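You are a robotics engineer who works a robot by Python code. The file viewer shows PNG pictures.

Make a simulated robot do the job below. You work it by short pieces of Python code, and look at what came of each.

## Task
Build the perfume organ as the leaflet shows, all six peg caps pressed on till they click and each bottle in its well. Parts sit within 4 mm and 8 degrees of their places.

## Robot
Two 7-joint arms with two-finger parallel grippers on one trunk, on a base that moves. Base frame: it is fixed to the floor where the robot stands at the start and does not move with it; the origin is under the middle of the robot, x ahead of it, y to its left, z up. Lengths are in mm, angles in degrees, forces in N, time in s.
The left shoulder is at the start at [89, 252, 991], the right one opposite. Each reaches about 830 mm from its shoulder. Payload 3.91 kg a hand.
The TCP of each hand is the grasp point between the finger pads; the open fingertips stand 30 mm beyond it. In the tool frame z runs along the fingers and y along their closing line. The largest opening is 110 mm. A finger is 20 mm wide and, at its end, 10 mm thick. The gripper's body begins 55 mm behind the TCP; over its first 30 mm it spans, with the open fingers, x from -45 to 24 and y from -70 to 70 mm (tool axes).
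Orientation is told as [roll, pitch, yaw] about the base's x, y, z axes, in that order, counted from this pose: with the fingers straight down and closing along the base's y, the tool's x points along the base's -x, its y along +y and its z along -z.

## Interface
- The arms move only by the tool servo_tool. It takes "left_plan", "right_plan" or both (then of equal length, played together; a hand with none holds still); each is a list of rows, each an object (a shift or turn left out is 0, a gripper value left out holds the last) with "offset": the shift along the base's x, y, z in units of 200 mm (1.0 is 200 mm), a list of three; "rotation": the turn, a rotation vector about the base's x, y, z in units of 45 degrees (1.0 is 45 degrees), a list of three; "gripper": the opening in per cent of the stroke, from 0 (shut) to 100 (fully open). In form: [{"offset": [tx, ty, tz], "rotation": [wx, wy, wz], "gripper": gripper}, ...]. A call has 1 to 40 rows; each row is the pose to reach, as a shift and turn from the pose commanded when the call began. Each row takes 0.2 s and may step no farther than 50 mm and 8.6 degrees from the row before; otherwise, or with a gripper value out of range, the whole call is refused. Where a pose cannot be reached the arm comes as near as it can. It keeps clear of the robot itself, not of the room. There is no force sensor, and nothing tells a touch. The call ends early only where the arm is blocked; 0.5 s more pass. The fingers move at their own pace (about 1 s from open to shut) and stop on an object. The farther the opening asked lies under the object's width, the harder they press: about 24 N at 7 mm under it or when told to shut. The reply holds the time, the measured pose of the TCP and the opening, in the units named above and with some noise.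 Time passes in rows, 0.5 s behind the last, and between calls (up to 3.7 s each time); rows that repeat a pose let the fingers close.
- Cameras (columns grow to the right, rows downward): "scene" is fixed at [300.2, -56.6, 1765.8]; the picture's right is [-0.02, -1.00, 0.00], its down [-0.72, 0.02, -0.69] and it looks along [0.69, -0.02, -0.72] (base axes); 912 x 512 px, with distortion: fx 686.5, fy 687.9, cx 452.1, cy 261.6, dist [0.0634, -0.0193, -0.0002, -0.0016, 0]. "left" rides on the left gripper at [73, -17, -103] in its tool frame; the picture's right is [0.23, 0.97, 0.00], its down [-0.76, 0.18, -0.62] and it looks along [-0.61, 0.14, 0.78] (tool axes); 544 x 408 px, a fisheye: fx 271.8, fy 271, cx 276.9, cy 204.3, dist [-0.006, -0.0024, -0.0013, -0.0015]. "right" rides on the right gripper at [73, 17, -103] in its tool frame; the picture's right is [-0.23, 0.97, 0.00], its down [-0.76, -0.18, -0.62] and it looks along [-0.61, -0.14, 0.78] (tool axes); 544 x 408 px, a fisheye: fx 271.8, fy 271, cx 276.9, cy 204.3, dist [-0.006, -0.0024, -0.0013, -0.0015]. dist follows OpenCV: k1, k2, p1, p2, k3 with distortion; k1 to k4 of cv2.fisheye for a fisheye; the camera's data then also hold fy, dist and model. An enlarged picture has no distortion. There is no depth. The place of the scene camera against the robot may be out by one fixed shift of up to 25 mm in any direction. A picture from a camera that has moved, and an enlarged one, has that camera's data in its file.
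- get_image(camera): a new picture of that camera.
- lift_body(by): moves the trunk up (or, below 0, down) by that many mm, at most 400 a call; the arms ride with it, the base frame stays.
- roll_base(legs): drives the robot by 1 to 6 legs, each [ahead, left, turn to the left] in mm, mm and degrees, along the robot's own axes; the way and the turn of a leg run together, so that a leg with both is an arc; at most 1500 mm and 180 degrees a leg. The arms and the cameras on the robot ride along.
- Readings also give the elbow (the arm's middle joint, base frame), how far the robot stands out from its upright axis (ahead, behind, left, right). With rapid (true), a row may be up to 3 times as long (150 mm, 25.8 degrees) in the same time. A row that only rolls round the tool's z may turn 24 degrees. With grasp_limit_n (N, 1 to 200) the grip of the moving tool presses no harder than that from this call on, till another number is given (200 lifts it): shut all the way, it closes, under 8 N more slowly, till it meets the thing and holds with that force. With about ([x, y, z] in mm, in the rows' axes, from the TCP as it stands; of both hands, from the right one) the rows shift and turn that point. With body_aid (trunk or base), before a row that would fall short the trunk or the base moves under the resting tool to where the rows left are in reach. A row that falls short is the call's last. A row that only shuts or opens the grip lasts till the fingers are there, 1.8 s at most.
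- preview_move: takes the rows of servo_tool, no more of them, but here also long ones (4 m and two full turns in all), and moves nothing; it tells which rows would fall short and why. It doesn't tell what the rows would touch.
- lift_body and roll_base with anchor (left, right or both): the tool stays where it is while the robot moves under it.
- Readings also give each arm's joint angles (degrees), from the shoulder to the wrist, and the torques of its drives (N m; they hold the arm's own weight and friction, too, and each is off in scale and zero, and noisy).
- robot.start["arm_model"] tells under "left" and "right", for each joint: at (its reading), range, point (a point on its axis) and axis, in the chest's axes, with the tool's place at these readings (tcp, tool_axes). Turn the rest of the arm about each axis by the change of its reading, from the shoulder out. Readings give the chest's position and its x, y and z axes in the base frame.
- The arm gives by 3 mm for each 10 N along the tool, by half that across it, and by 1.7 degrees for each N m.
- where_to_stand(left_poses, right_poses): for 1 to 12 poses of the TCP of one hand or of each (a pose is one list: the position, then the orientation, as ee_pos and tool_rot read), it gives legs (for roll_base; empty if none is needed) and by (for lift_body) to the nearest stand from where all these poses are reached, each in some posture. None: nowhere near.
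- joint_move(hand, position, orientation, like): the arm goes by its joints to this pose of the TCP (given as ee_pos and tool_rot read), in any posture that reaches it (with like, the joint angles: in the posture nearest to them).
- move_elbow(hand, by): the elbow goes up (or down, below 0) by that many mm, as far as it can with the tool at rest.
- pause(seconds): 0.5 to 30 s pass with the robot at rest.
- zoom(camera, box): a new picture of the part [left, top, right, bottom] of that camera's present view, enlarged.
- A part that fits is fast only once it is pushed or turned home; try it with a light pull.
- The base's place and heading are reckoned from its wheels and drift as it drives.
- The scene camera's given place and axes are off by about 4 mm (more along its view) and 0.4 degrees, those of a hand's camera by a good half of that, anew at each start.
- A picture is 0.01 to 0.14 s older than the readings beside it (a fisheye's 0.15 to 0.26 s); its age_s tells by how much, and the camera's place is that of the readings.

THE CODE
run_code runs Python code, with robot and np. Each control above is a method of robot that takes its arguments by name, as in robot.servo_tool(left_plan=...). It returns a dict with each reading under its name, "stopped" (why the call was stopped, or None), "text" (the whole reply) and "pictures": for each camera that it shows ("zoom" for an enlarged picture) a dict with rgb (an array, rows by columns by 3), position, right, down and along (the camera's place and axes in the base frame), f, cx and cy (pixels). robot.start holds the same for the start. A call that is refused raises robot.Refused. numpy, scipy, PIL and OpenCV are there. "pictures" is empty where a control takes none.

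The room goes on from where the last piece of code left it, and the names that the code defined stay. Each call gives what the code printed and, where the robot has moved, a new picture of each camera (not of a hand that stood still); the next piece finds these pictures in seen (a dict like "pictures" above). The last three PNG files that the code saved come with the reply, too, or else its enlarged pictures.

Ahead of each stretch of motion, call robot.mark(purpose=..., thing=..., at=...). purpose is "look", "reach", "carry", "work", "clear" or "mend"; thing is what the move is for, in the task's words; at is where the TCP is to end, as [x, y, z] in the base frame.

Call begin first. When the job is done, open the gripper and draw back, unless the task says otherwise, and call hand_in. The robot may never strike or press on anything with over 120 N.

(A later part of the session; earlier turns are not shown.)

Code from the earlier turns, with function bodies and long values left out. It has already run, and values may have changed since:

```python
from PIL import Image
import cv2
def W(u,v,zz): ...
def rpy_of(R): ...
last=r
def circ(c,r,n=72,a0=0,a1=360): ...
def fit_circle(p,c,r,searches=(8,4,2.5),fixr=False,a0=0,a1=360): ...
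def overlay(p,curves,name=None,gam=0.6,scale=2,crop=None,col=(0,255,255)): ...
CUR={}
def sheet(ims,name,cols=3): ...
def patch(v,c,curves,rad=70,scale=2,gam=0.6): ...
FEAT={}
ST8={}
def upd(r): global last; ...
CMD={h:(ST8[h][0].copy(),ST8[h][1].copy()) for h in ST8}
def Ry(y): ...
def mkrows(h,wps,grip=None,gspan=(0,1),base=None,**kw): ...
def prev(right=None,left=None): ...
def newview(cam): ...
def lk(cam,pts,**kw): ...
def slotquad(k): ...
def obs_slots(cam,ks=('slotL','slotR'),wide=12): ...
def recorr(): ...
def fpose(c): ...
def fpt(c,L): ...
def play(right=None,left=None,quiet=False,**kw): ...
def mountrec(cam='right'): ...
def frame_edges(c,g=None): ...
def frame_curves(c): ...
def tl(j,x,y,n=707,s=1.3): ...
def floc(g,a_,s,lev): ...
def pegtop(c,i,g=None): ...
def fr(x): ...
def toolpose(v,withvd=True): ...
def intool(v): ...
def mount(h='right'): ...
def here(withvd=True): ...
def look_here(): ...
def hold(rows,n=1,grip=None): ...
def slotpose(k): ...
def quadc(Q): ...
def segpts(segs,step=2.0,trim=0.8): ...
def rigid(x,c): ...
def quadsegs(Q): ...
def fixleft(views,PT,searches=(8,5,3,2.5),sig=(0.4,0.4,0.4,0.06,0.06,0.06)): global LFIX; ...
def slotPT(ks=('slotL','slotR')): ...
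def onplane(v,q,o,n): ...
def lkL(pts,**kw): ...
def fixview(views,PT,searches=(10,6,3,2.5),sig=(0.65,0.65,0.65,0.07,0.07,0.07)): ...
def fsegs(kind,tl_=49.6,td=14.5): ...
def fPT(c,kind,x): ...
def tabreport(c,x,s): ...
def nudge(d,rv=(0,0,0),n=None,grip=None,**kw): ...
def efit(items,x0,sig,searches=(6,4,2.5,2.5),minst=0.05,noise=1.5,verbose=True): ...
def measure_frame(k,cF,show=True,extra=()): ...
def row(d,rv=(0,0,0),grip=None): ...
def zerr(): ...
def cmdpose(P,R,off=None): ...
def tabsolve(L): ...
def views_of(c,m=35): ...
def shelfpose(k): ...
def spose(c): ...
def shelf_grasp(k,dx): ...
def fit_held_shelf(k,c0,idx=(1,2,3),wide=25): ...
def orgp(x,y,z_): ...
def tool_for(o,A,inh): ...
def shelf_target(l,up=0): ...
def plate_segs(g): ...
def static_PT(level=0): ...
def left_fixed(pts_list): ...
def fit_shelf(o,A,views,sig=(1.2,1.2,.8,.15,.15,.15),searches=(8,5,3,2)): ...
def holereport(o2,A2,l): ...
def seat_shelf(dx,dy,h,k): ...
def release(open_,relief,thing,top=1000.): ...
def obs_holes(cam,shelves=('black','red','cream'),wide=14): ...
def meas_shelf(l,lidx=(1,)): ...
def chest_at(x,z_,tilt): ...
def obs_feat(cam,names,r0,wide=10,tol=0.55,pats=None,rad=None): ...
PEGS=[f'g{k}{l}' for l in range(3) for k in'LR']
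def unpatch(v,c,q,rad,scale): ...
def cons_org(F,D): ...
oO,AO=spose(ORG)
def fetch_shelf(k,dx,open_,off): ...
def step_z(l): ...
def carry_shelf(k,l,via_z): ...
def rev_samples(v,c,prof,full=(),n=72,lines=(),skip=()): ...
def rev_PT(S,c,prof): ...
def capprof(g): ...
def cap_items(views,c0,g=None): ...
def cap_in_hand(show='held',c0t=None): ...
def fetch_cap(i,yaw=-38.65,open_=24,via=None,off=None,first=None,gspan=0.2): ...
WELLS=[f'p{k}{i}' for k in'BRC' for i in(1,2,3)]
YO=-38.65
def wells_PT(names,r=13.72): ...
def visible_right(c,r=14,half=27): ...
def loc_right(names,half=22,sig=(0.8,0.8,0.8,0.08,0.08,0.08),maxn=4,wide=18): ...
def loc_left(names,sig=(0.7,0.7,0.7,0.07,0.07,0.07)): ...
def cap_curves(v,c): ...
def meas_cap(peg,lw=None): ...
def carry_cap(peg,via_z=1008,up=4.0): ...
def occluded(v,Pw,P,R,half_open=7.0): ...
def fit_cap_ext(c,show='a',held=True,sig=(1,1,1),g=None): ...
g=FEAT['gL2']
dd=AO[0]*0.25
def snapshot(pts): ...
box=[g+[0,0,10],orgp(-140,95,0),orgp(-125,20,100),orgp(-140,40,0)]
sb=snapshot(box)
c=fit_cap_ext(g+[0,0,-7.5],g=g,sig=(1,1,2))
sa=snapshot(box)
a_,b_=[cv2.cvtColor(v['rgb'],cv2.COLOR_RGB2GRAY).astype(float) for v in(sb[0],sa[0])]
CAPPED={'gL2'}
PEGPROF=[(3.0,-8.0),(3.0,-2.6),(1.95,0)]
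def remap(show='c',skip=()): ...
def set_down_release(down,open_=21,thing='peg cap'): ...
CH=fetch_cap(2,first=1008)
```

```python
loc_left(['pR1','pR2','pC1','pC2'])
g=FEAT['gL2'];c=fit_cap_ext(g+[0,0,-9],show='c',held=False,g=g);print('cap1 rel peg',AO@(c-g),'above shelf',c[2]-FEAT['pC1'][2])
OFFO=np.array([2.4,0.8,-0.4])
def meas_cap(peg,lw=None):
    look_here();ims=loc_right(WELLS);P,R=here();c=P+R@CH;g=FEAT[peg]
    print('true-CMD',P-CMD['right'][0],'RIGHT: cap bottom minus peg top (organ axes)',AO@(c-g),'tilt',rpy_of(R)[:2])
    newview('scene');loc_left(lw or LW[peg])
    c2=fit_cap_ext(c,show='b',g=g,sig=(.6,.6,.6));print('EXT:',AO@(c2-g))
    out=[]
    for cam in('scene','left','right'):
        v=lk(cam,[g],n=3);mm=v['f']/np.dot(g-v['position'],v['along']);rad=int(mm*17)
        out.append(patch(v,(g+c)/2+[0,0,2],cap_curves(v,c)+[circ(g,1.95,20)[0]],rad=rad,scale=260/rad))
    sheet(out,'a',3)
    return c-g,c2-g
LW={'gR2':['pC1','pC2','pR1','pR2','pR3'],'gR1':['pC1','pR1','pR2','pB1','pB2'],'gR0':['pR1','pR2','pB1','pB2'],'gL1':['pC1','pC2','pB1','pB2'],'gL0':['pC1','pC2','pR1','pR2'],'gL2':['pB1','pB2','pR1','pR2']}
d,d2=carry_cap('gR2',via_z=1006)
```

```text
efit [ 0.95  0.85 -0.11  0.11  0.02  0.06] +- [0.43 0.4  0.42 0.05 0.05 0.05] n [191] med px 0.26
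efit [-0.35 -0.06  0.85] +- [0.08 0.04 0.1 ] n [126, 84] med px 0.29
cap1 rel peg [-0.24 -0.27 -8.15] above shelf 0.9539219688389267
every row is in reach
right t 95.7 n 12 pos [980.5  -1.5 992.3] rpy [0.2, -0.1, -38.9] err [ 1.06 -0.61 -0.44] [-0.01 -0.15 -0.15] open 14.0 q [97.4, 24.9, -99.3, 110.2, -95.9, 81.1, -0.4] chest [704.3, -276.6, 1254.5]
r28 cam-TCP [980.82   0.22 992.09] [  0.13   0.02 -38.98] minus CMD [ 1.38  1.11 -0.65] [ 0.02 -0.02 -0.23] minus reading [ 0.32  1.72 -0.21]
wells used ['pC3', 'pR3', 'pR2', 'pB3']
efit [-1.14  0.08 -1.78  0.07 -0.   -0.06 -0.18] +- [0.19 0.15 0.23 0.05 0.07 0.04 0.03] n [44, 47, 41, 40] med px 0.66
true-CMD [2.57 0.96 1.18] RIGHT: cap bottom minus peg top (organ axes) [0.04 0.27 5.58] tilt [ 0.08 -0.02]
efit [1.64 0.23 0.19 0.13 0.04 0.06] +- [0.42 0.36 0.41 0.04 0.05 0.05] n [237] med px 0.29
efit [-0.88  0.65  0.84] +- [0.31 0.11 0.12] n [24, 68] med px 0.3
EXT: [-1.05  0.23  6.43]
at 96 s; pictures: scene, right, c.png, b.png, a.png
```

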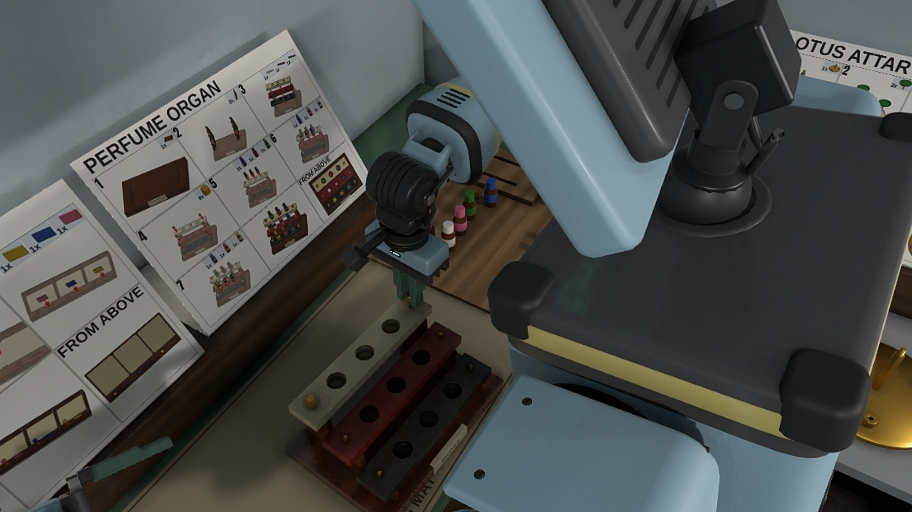

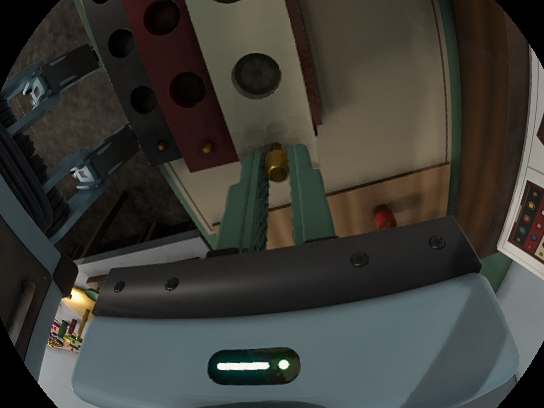

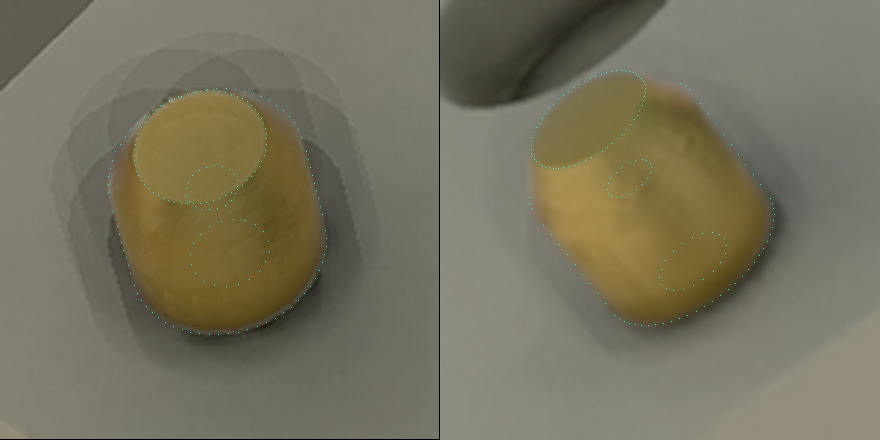

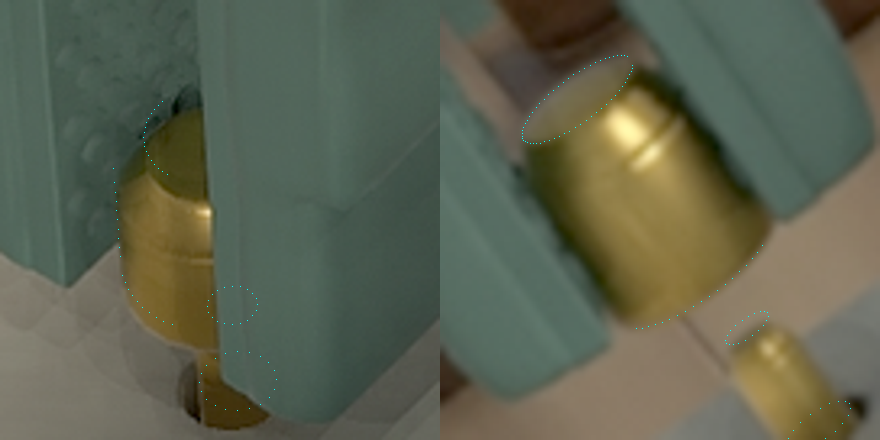

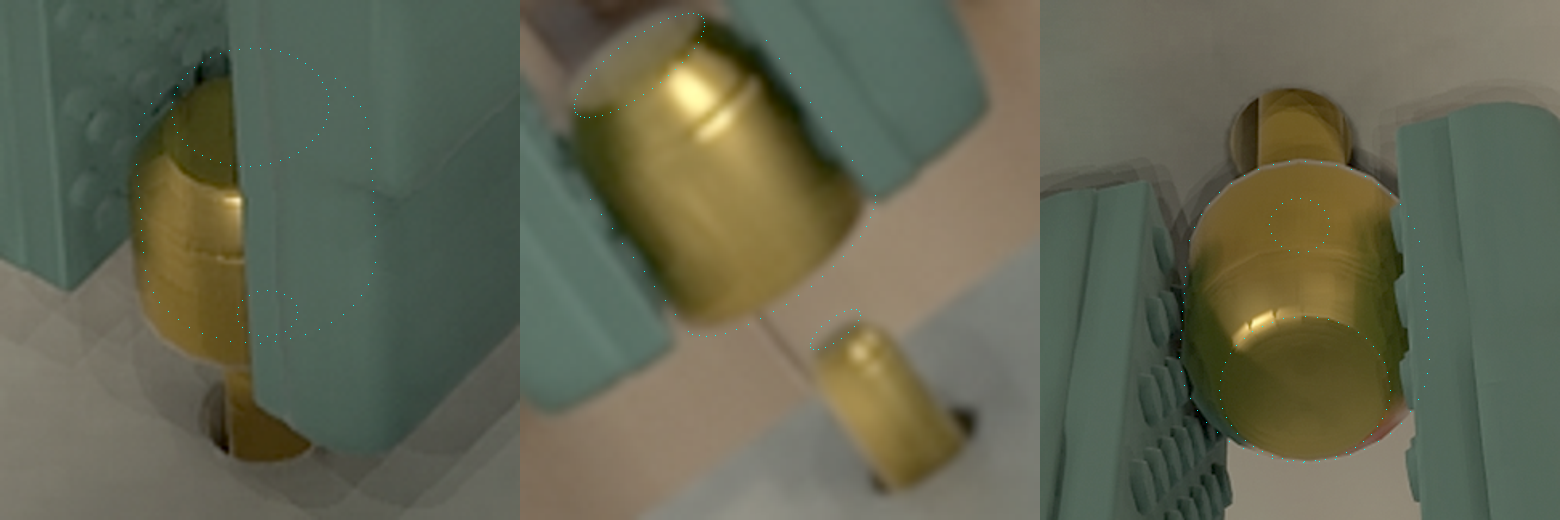

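```python
for cam in('scene','left','right'):
    print(cam,[ (lambda p:(p['age_s'],p['position'].tolist()))(robot.get_image(camera=cam)['pictures'][cam]) for i in range(3)],CUR[cam]['age_s'],CUR[cam]['pos0'])
d,d2=meas_cap('gR2')
```

```text
scene [(0.054, [300.0, -56.6, 1765.8]), (0.054, [300.0, -56.6, 1765.8]), (0.054, [300.0, -56.6, 1765.8])] 0.054 [ 300.   -56.6 1765.8]
left [(0.187, [553.1, 299.2, 1138.0]), (0.187, [553.1, 299.2, 1138.0]), (0.187, [553.1, 299.2, 1138.0])] 0.187 [ 553.1  299.2 1138. ]
right [(0.18, [934.8, 58.3, 1094.2]), (0.18, [934.8, 58.3, 1094.2]), (0.18, [934.8, 58.3, 1094.2])] 0.18 [ 934.8   58.3 1094.2]
r29 cam-TCP [980.82   0.22 992.09] [  0.13   0.02 -38.98] minus CMD [ 1.38  1.11 -0.65] [ 0.02 -0.02 -0.23] minus reading [ 0.32  1.72 -0.21]
wells used ['pC3', 'pR3', 'pR2', 'pB3']
efit [-1.14  0.03 -1.76  0.07  0.01 -0.06 -0.15] +- [0.19 0.15 0.24 0.05 0.07 0.04 0.03] n [44, 41, 37, 40] med px 0.62
true-CMD [2.59 1.   1.19] RIGHT: cap bottom minus peg top (organ axes) [0.05 0.32 5.59] tilt [ 0.08 -0.03]
efit [1.65 0.22 0.18 0.13 0.04 0.06] +- [0.42 0.36 0.41 0.04 0.05 0.05] n [237] med px 0.27
efit [-0.91  0.62  0.84] +- [0.31 0.11 0.12] n [23, 68] med px 0.28
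EXT: [-1.05  0.24  6.42]
at 96 s; pictures: b.png, a.png
```

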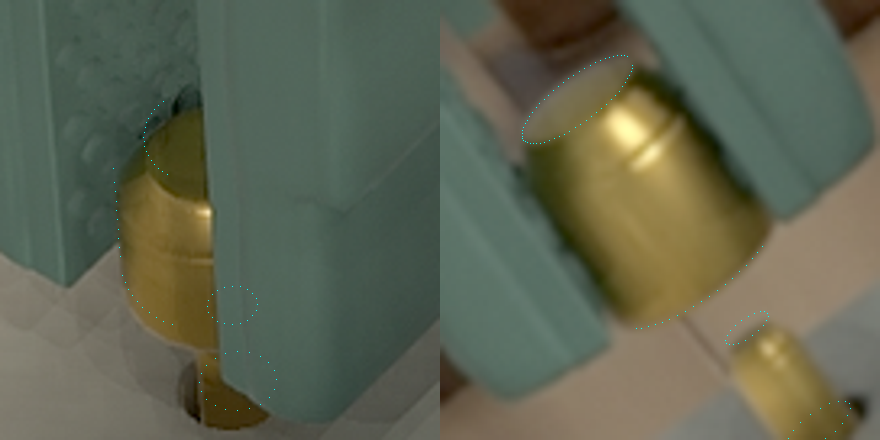

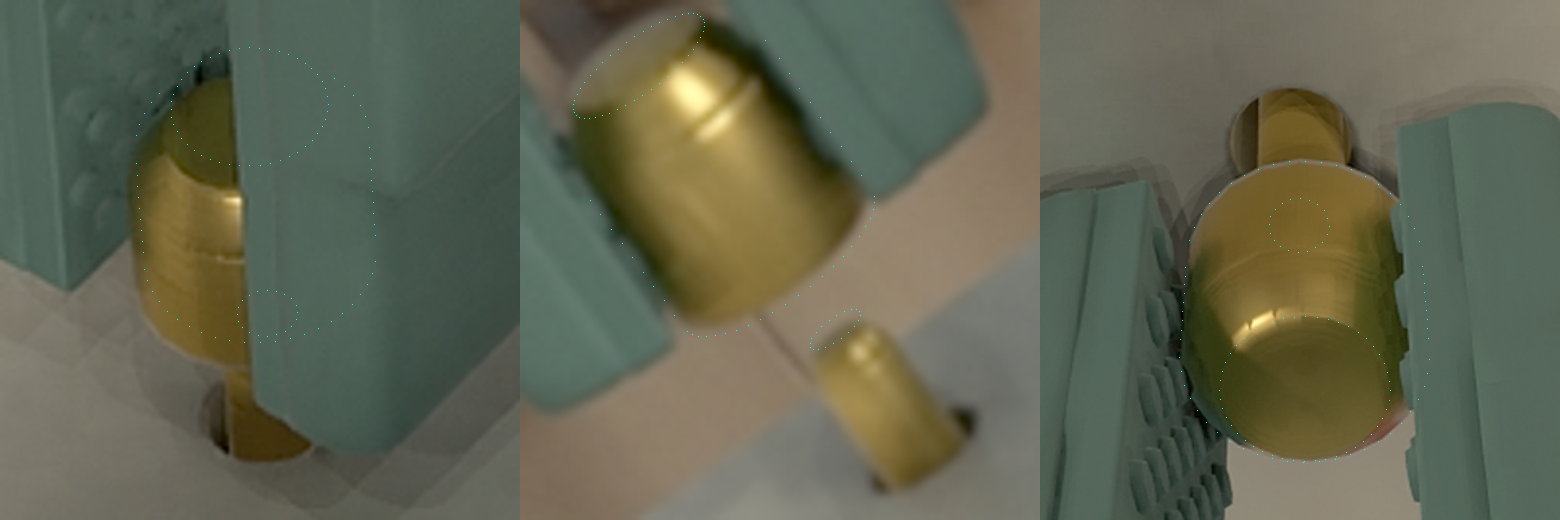

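```python
r=robot.pause(seconds=0.5);upd(r);print(r['right_ee_pos'],ST8['right'][0]-CMD['right'][0])
d,d2=meas_cap('gR2')
```

```text
[980.5, -1.7, 992.5] [ 1.06 -0.81 -0.24]
r30 cam-TCP [980.87  -0.02 992.37] [  0.15   0.03 -38.94] minus CMD [ 1.43  0.87 -0.37] [ 0.04 -0.03 -0.19] minus reading [ 0.37  1.68 -0.13]
wells used ['pC3', 'pR3', 'pR2', 'pB3']
efit [-0.54 -0.44  0.35 -0.03 -0.01 -0.03 -0.16] +- [0.19 0.15 0.24 0.05 0.06 0.04 0.03] n [41, 40, 48, 40] med px 0.68
true-CMD [ 1.98  1.39 -0.76] RIGHT: cap bottom minus peg top (organ axes) [-0.73  0.3   3.63] tilt [0.18 0.05]
efit [ 1.43  0.47 -0.    0.13  0.04  0.06] +- [0.42 0.36 0.4  0.04 0.05 0.05] n [238] med px 0.26
efit [ 0.56 -0.11 -0.46] +- [0.21 0.09 0.11] n [35, 60] med px 0.35
EXT: [-0.22  0.57  3.18]
at 96 s; pictures: scene, b.png, a.png
```

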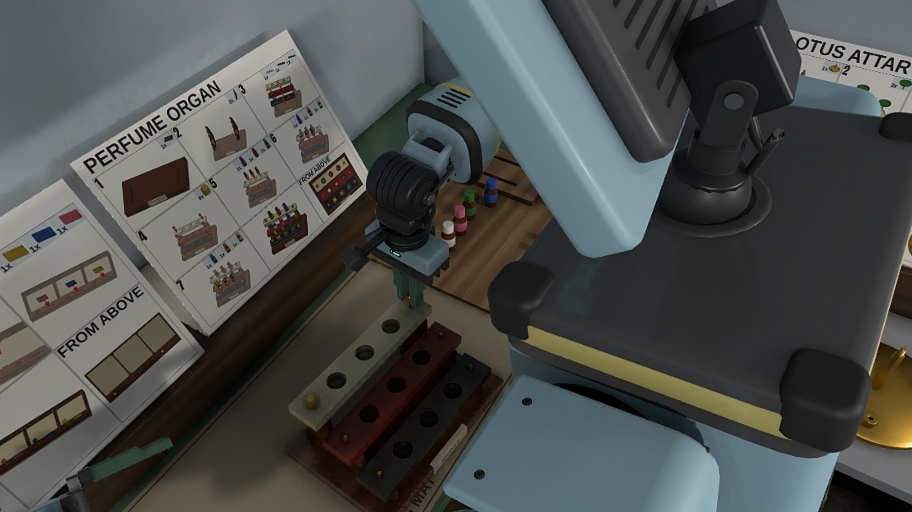

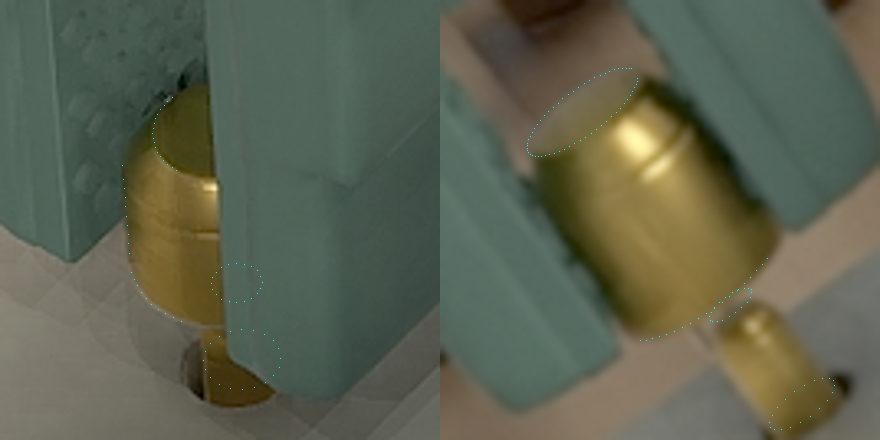

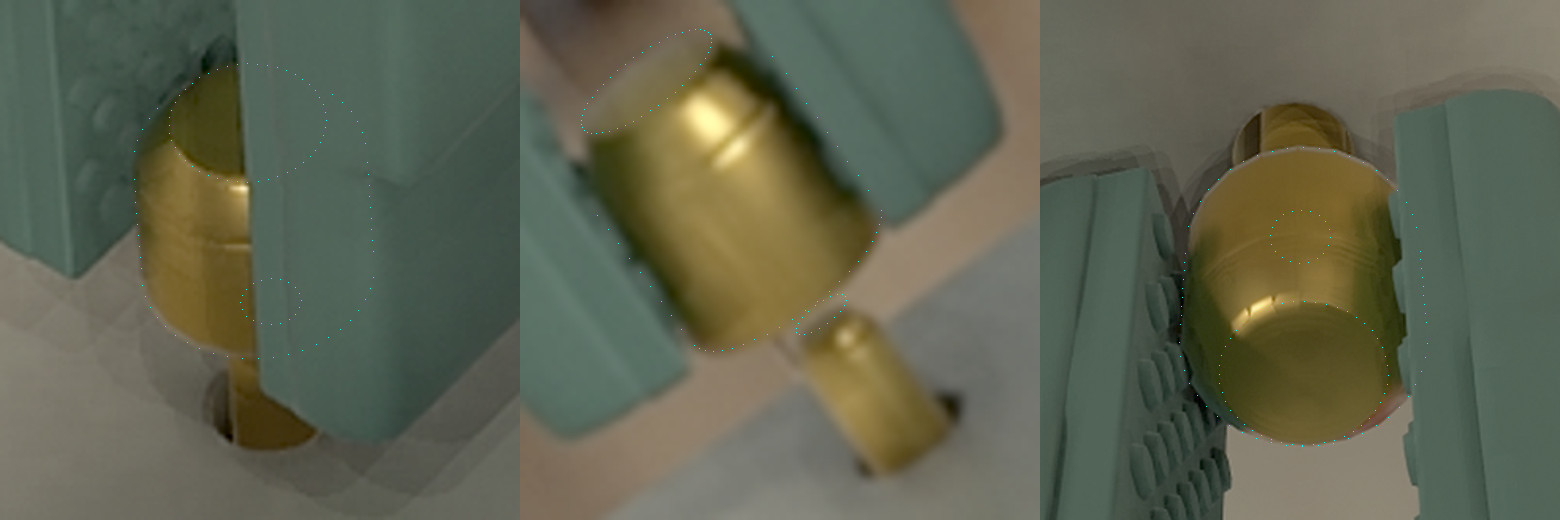

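```python
def well_rise(n):
    newview('scene');c=FEAT[n];v=lk('scene',[c],n=2)
    x=efit([(v,lambda x:circ(c+[0,0,x[0]]+AO[0]*x[1]+AO[1]*x[2],13.71,72))],np.zeros(3),[2,.15,.15],searches=(8,4,2.5),verbose=False);return round(float(x[0]),2)
def press_cap(peg,d,well,over=7.3,pull=2.2):
    g=FEAT[peg];dd=-np.r_[d[:2],0];h=d[2]
    robot.mark(purpose='work',thing='peg cap',at=[float(a) for a in here()[0]+dd-[0,0,h+8.2]])
    play([row(dd*0.8+[0,0,-h*0.3]),row(dd+[0,0,-h*0.8]),row(dd+[0,0,-h-1.5]),row(dd+[0,0,-h-4])],quiet=True);e=zerr();print('lag at 4 mm on',e)
    if e>1.8: return False
    tot=4.2+over
    play([row([0,0,-tot*f]) for f in(0.2,0.45,0.7,0.9,1)],quiet=True);e=zerr();print('lag pressed',e,'open',last['right_opening'])
    newview('right');newview('scene');loc_left(LW[peg]);c=fit_cap_ext(g+[0,0,-8.2],show='a',g=g,sig=(.6,.6,1.5));print('pressed',AO@(c-g),'well',well_rise(well))
    if c[2]-g[2]>-6.8: return False
    up=over+pull
    play([row([0,0,up*f]) for f in(0.4,0.8,0.96,1)],quiet=True);print('lag pulled',zerr())
    newview('right');rise=well_rise(well);print('well rise on the pull',rise)
    newview('left');vs=[lk('scene',[g],n=3),lkL([g],n=3)]
    sheet([patch(v,g-[0,0,4],[],rad=int(24*v['f']/np.dot(g-v['position'],v['along'])),scale=220/int(24*v['f']/np.dot(g-v['position'],v['along']))) for v in vs],'b',2)
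    return rise
res=press_cap('gR2',AO.T@np.array([-0.55,0.35,3.6]),'pC3');print(res)
```

```text
lag at 4 mm on -1.2276380752367686
lag pressed 6.536451500324347 open 13.8
efit [ 1.15  0.6  -0.06  0.11  0.07  0.04] +- [0.42 0.36 0.4  0.04 0.05 0.05] n [239] med px 0.25
efit [ 0.26  0.22 -0.93] +- [0.22 0.09 0.13] n [32, 68] med px 0.52
pressed [ 0.06  0.33 -9.13] well -0.6
lag pulled -0.2123719081599802
well rise on the pull 1.33
1.33
at 100 s; pictures: scene, right, a.png, b.png
```

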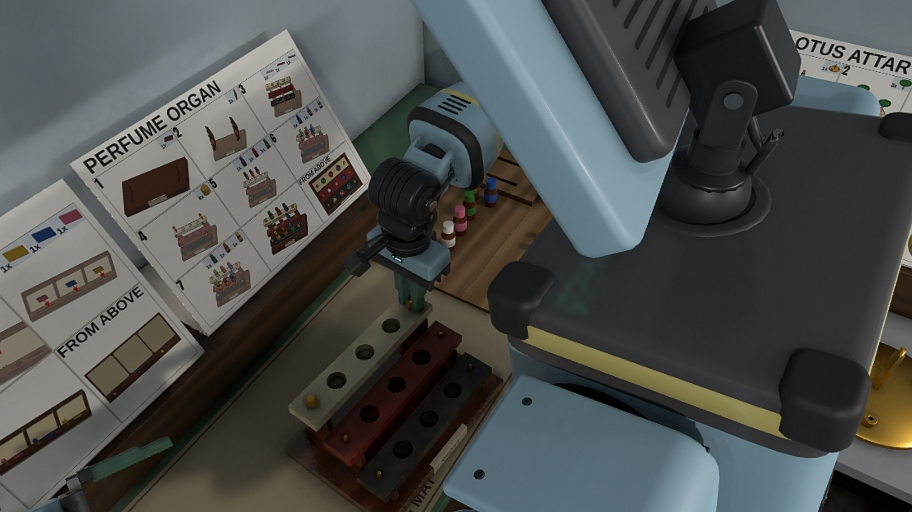

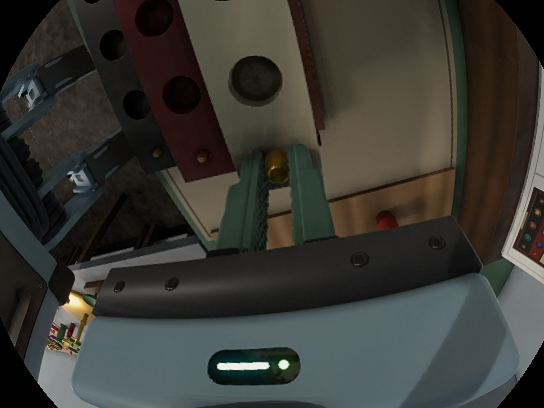

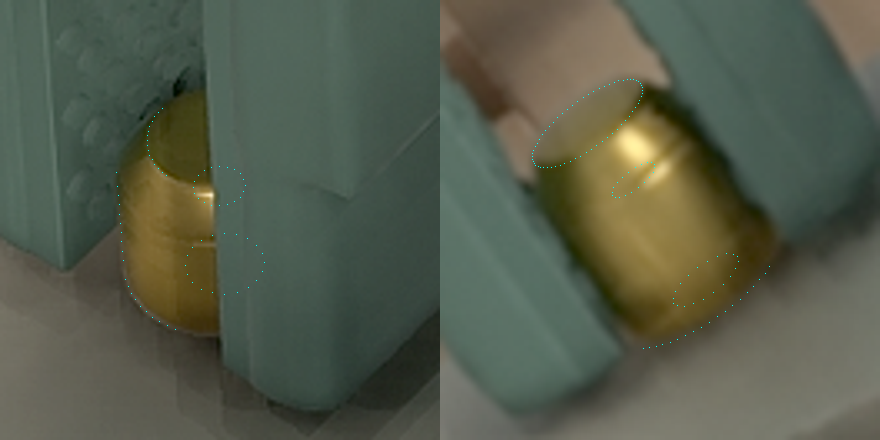

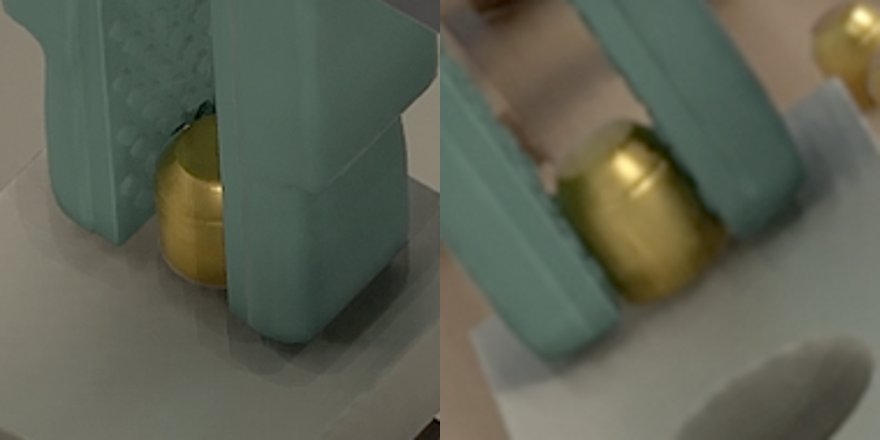

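```python
CAPPED.add('gR2')
OFFO=np.array([2.2,1.0,-0.7])
def carry_cap(peg,via_z=1008,up=3.5,via=None):
    RT=Ry(YO);T=FEAT[peg]+[0,0,up]-RT@CH;Tc,Rc=cmdpose(T,RT,off=OFFO);P0,R0_=CMD['right']
    rr=mkrows('right',[([P0[0],P0[1],925],R0_)]+(via or [(W(-120,150,via_z),Rc)])+[([Tc[0],Tc[1],via_z],Rc),(Tc+[0,0,1.0],Rc)],blend=[35,50,20,20],acc=14,vend=8)
    rr.append(dict(rr[-1],offset=[rr[-1]['offset'][0],rr[-1]['offset'][1],rr[-1]['offset'][2]-1.0/200]))
    if prev(rr):
        robot.mark(purpose='carry',thing='peg cap',at=[float(a) for a in T-[0,0,up+8.2]])
        play(rr);return meas_cap(peg)
set_down_release(2.6,24)
CH=fetch_cap(1,first=1003,via=[(W(-110,165,1003),Ry(YO))])
remap(show=None)
d,d2=carry_cap('gL1',via_z=1008)
```

```text
every row is in reach
right t 103.8 n 13 pos [1210.5 -225.3  859. ] rpy [-0.1, -0.2, -38.9] err [ 2.32  0.07 -1.42] [-0.3  -0.04 -0.15] open 13.8 q [86.3, 72.1, -112.8, 114.8, -110.8, 60.5, -37.3] chest [703.7, -277.3, 1254.9]
r33 cam-TCP [1209.06 -224.54  860.05] [ -0.04  -0.15 -38.88] minus CMD [ 0.88  0.83 -0.37] [-0.23 -0.04 -0.13] minus reading [-1.44  0.76  1.05]
efit [-0.23 -0.4   0.03] +- [0.15 0.2  0.4 ] n [93] med px 0.45
cap in tool [-0.08 -0.95 32.97]
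moved {'pB1': [-0.1, -0.0], 'pB2': [-0.0, -0.2], 'pB3': [-0.0, -0.3], 'pR1': [0.0, 0.0], 'pR2': [-0.0, -0.3], 'pR3': [0.0, -0.3], 'pC1': [0.1, -0.1], 'pC2': [0.1, -0.2], 'pC3': [0.1, -0.3], 'gL0': [0.1, 0.0], 'gR0': [-0.2, -0.4], 'gL1': [0.2, -0.0], 'gR1': [-0.1, -0.4]}
every row is in reach
right t 108.0 n 20 pos [783.2  86.6 957.1] rpy [-0.1, -0.2, -38.9] err [ 1.93 -0.48 -0.24] [-0.3  -0.04 -0.15] open 13.7 q [92.2, -11.6, -100.4, 81.6, -96.2, 80.4, 8.0] chest [704.6, -277.8, 1253.9]
r34 cam-TCP [782.62  88.33 957.41] [ -0.06  -0.12 -38.95] minus CMD [1.35 1.25 0.08] [-0.22 -0.   -0.2 ] minus reading [-0.58  1.73  0.31]
wells used []
true-CMD [1.35 1.25 0.08] RIGHT: cap bottom minus peg top (organ axes) [-0.76 -0.37  4.28] tilt [-0.06 -0.12]
efit [ 1.14  0.66 -0.14  0.11 -0.01  0.07] +- [0.42 0.37 0.38 0.04 0.05 0.05] n [192] med px 0.25
efit [-0.15  0.29  1.17] +- [0.11 0.07 0.1 ] n [19, 81] med px 0.35
EXT: [-1.05 -0.23  5.44]
at 108 s; pictures: scene, right, held.png, b.png, a.png
```

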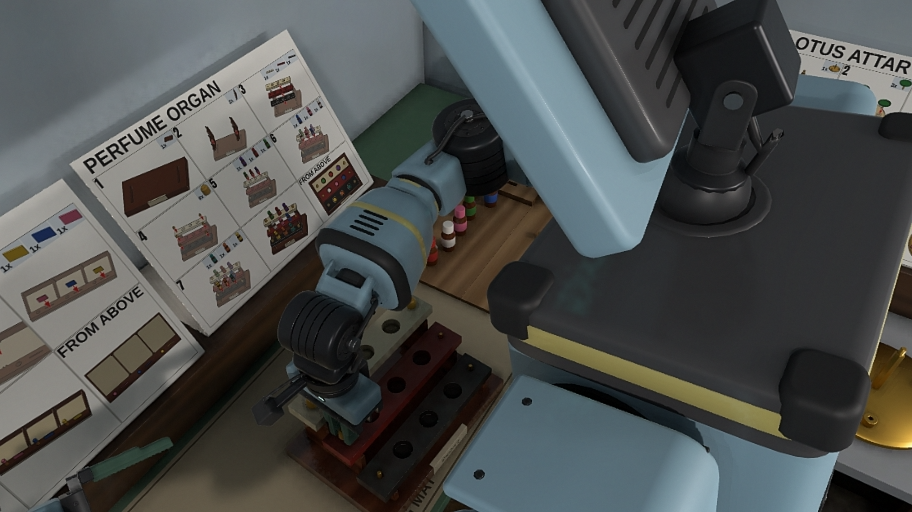

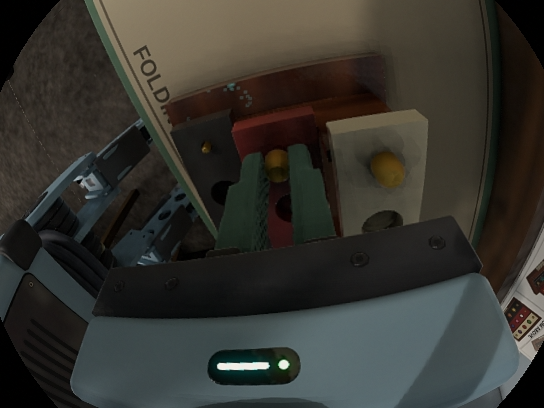

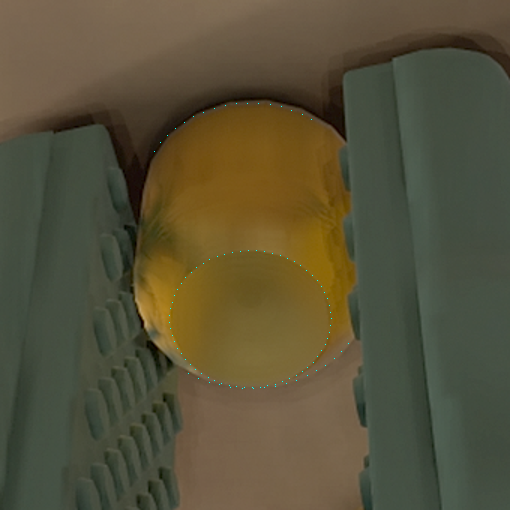

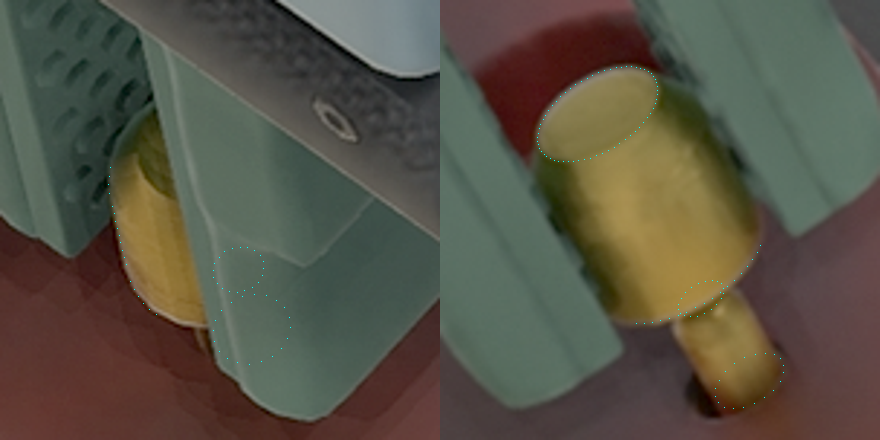

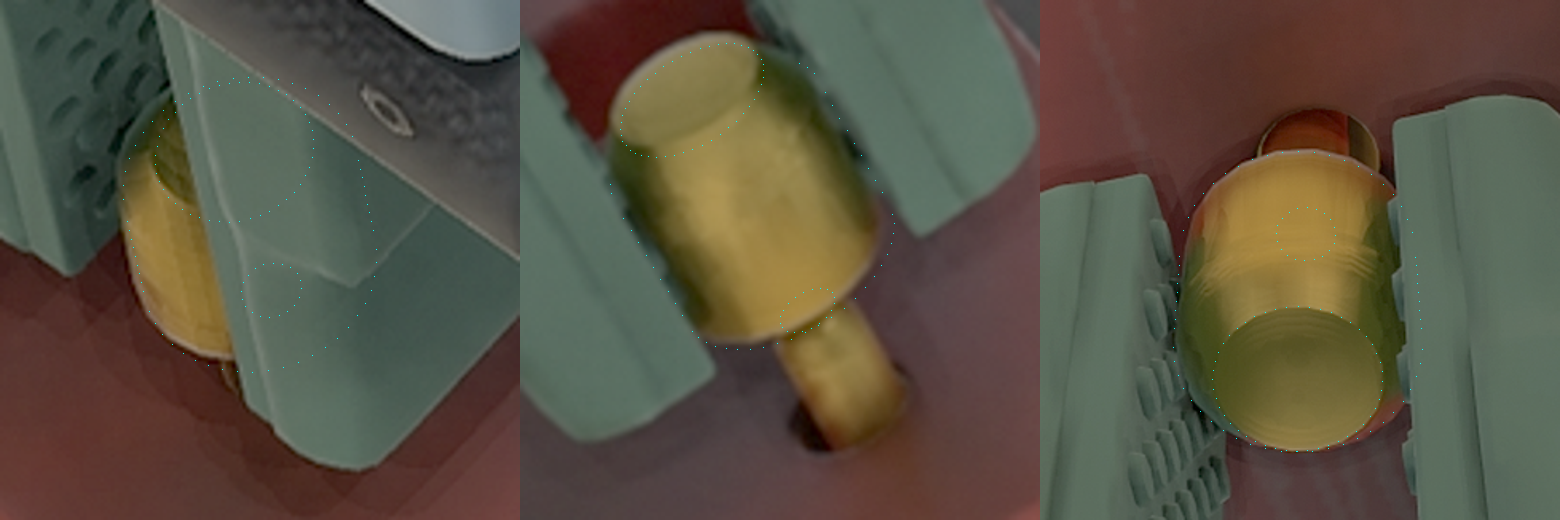

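```python
res=press_cap('gL1',AO.T@np.array([-0.65,-0.25,4.6]),'pB1');print(res)
```

```text
lag at 4 mm on -0.2565486249815194
lag pressed 6.135387149353392 open 13.7
efit [-0.5  -0.13 -0.39 -0.04  0.07 -0.02] +- [0.46 0.39 0.4  0.04 0.05 0.05] n [159] med px 0.28
efit [-0.59  0.69  0.26] +- [0.11 0.08 0.11] n [16, 79] med px 0.23
pressed [-0.89  0.17 -7.94] well -0.27
lag pulled -0.030551320308063623
well rise on the pull 0.59
0.59
at 112 s; pictures: scene, right, a.png, b.png
```

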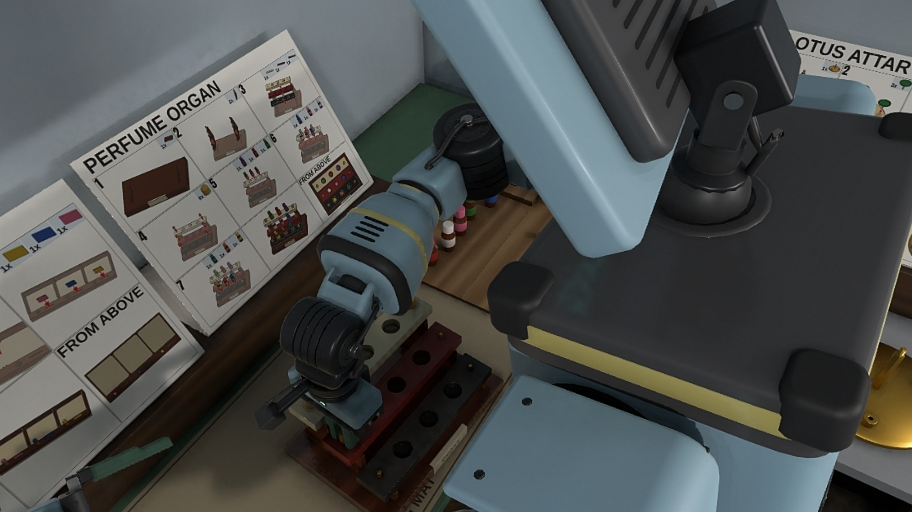

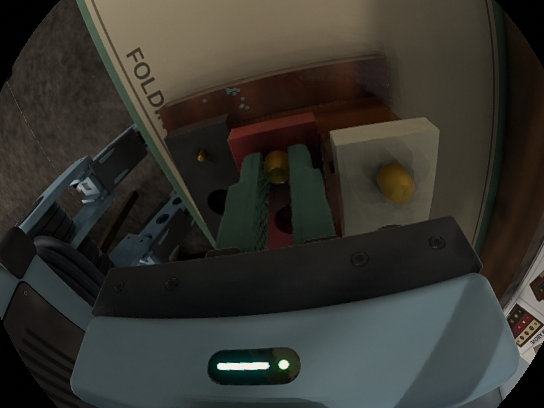

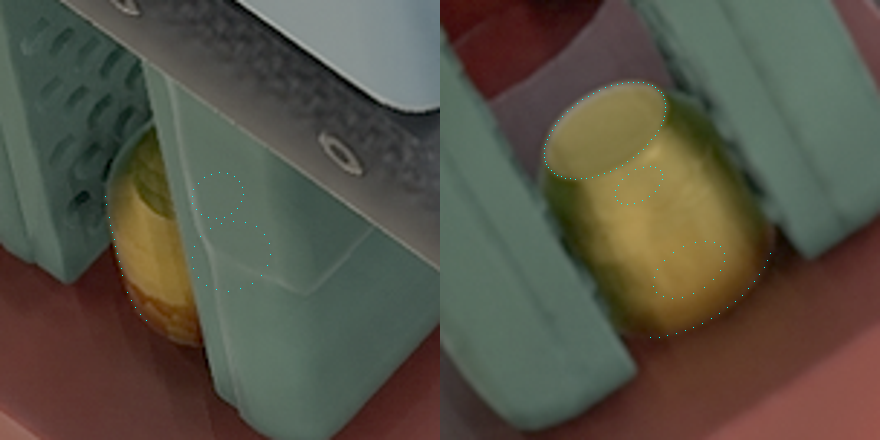

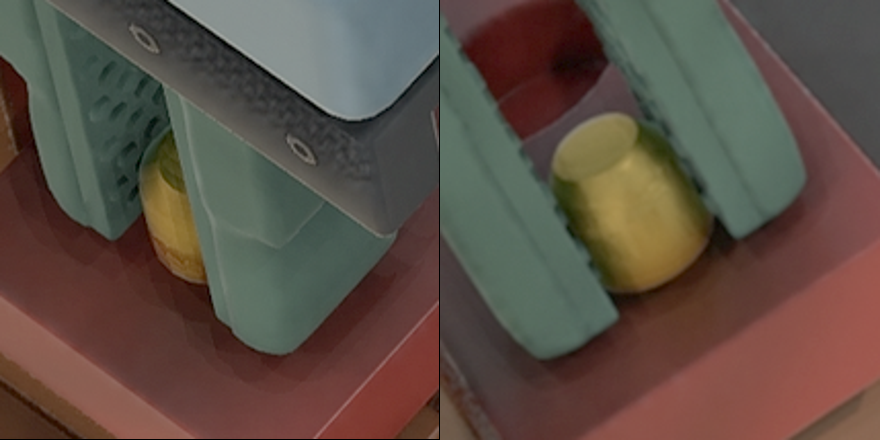

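```python
print({n:well_rise(n) for n in('pB1','pB2','pB3','pR2','pR3','pC3')})
```

```text
{'pB1': 0.59, 'pB2': 0.38, 'pB3': 0.23, 'pR2': 0.35, 'pR3': 0.22, 'pC3': 0.15}
at 112 s; pictures: 1222_zoom.png, 1224_zoom.png, 1225_zoom.png
```

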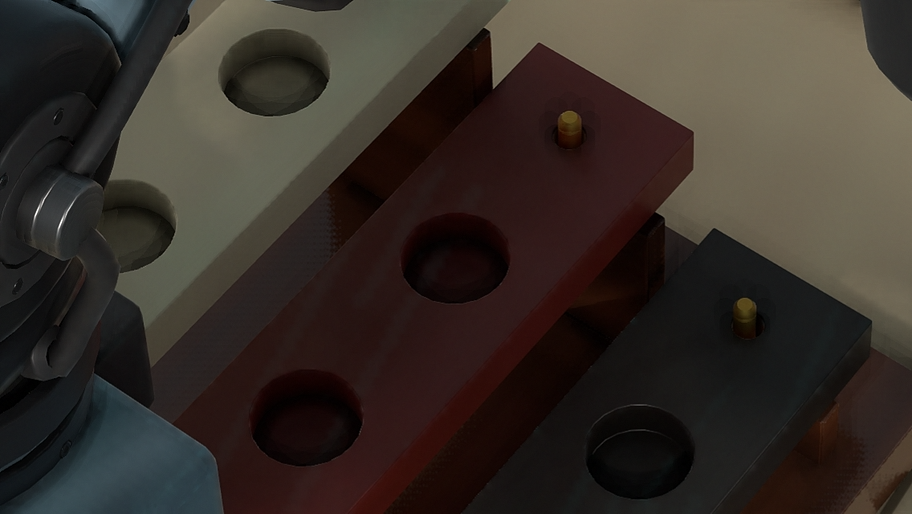

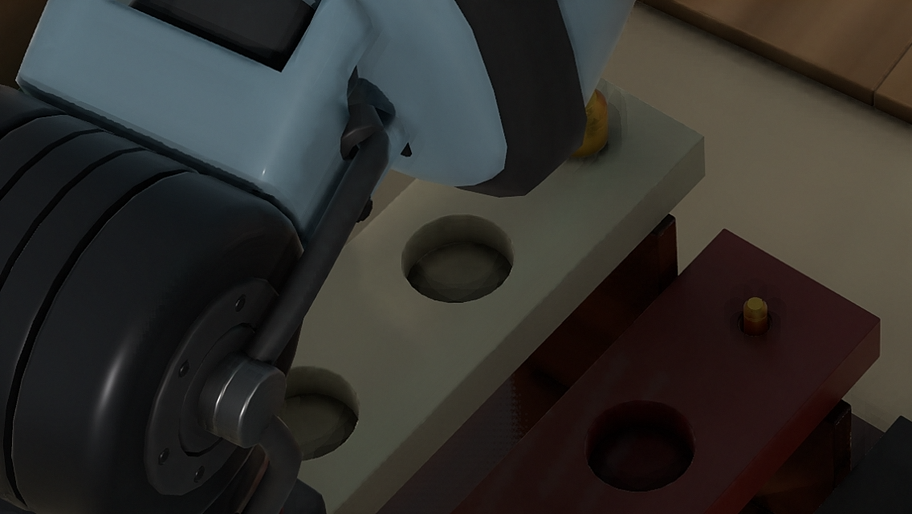

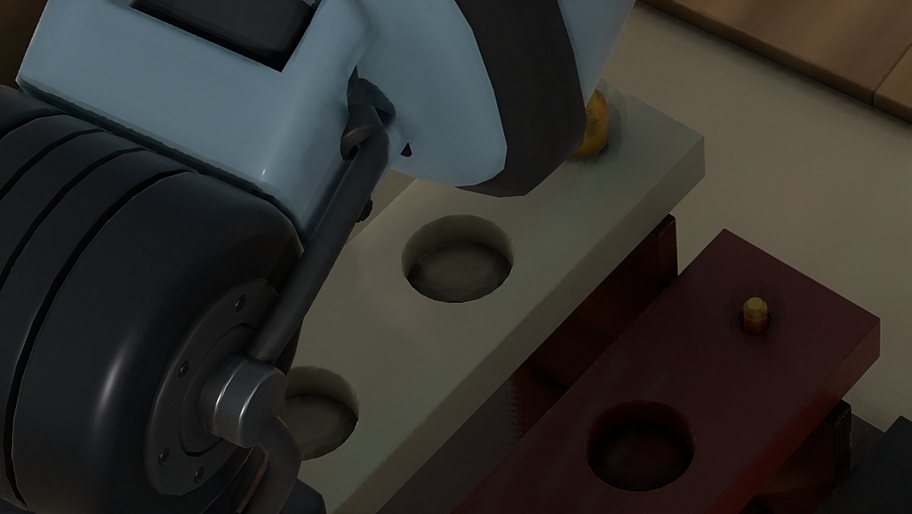

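```python
CAPPED.add('gL1')
set_down_release(2.2,20)
OFFT=np.array([1.6,0.5,-0.9])
CH=fetch_cap(0,first=1006,via=[(W(-130,150,1006),Ry(YO))],open_=24,gspan=0.3)
remap(show=None)
OFFO=np.array([1.9,1.1,-0.4])
d,d2=carry_cap('gR1',via_z=990,via=[(W(-100,130,985),Ry(YO))])
```

```text
every row is in reach
right t 116.9 n 19 pos [1235.6 -241.1  859.4] rpy [0.2, 0.0, -38.8] err [ 0.69 -0.47 -0.72] [ 0.06 -0.08 -0.05] open 14.1 q [88.0, 75.4, -113.4, 112.3, -108.3, 59.1, -43.8] chest [705.6, -276.8, 1253.1]
r37 cam-TCP [1236.97 -239.35  859.12] [  0.19   0.14 -38.83] minus CMD [ 2.06  1.27 -1.  ] [ 0.13  0.03 -0.08] minus reading [ 1.37  1.75 -0.28]
efit [ 1.23 -1.47 -0.17] +- [0.14 0.17 0.37] n [90] med px 0.37
cap in tool [-1.88 -0.88 33.16]
moved {'pB1': [0.1, 0.4], 'pB2': [0.1, 0.3], 'pB3': [0.1, 0.1], 'pR1': [0.1, 0.4], 'pR2': [0.0, 0.3], 'pR3': [0.1, 0.1], 'pC1': [0.1, 0.5], 'pC2': [0.0, 0.3], 'pC3': [0.0, 0.1], 'gL0': [0.1, 0.4], 'gR0': [0.1, 0.0], 'gR1': [0.1, -0.0]}
every row is in reach
right t 120.2 n 15 pos [946.5 -43.2 954.9] rpy [0.3, 0.0, -38.9] err [ 2.07  0.05 -2.32] [ 0.13 -0.14 -0.15] open 14.0 q [93.4, 24.5, -102.6, 118.7, -102.9, 79.6, 9.6] chest [705.4, -277.1, 1253.6]
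r38 cam-TCP [947.22 -42.04 956.45] [  0.18   0.04 -38.9 ] minus CMD [ 2.78  1.21 -0.77] [ 0.06 -0.03 -0.15] minus reading [0.72 1.16 1.55]
wells used ['pR3', 'pC3', 'pB3', 'pB2']
efit [ 0.94 -0.37 -0.17 -0.02 -0.03  0.04 -0.08] +- [0.17 0.16 0.12 0.06 0.06 0.04 0.02] n [39, 45, 40, 41] med px 0.58
true-CMD [ 1.75  1.59 -0.65] RIGHT: cap bottom minus peg top (organ axes) [-0.48  0.38  3.24] tilt [0.18 0.08]
efit [ 0.81  0.54  0.8   0.09 -0.04  0.03] +- [0.44 0.37 0.38 0.04 0.05 0.05] n [237] med px 0.23
efit [ 0.04  0.24 -0.41] +- [0.18 0.08 0.12] n [32, 80] med px 0.35
EXT: [-0.59  0.59  2.83]
at 120 s; pictures: scene, right, held.png, b.png, a.png
```

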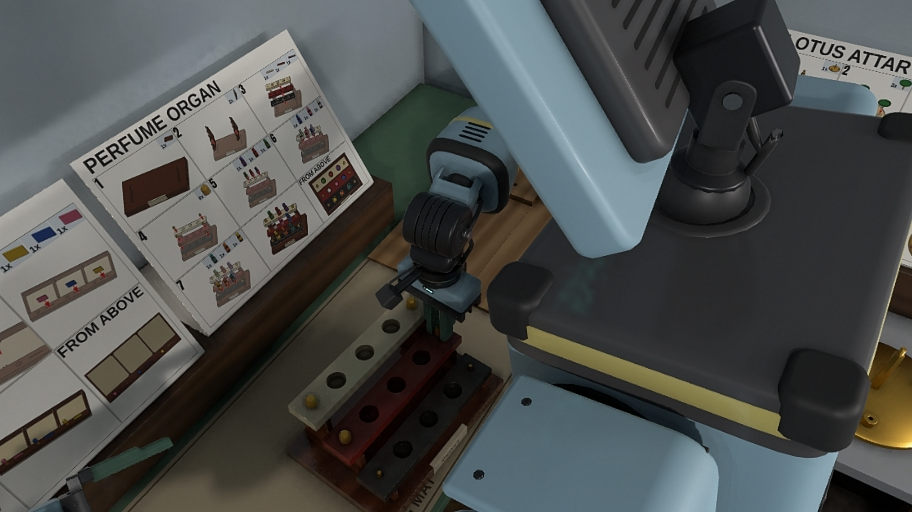

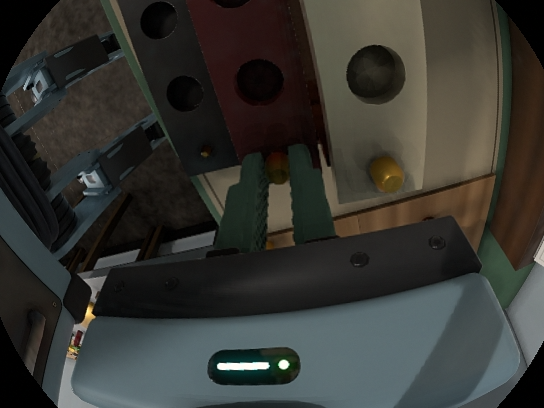

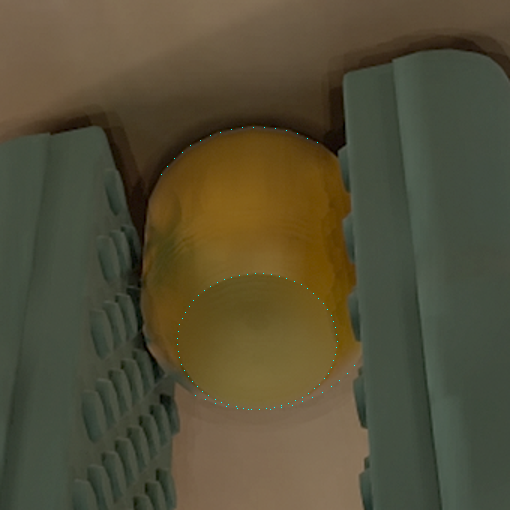

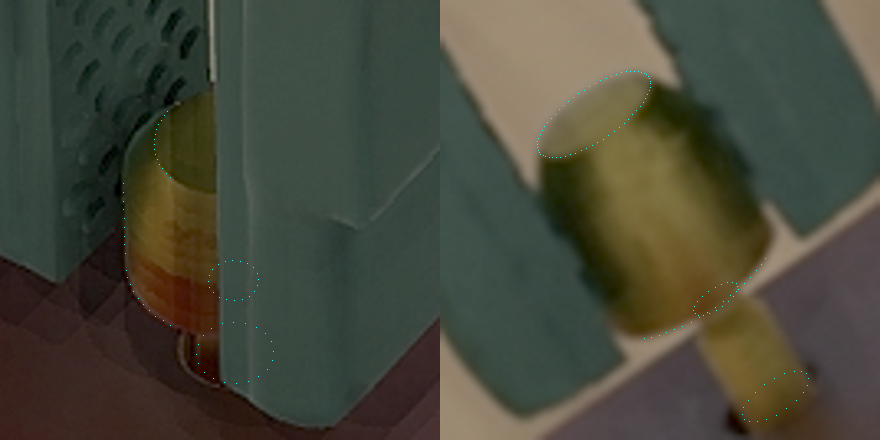

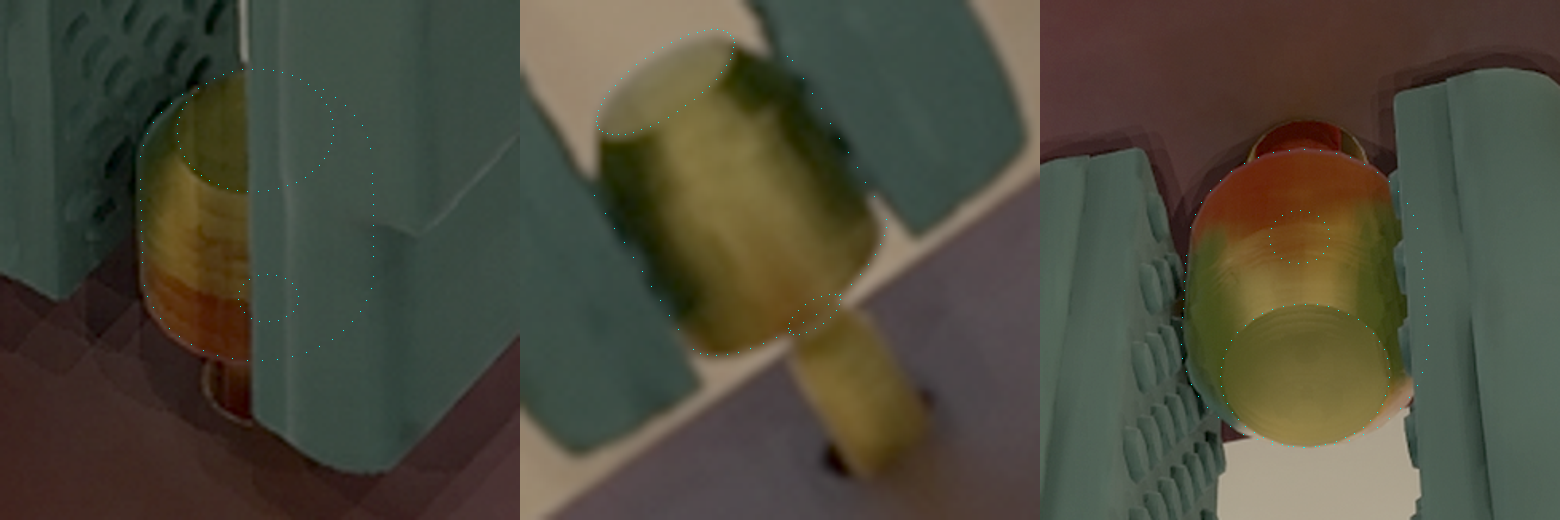

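```python
res=press_cap('gR1',AO.T@np.array([-0.5,0.5,3.2]),'pB3',pull=2.4);print(res,{n:well_rise(n) for n in('pB1','pB2','pR1')})
```

```text
lag at 4 mm on -0.08782663504450738
lag pressed 6.970739397959505 open 14.2
efit [ 0.8   0.12 -0.51  0.03  0.01  0.06] +- [0.44 0.37 0.39 0.04 0.05 0.05] n [239] med px 0.25
efit [-0.37  0.3  -0.62] +- [0.19 0.11 0.13] n [23, 67] med px 0.31
pressed [-0.47  0.01 -8.82] well -0.32
lag pulled -0.831027018949726
well rise on the pull 1.53
1.53 {'pB1': 0.3, 'pB2': 0.89, 'pR1': 0.33}
at 124 s; pictures: scene, right, a.png, b.png
```

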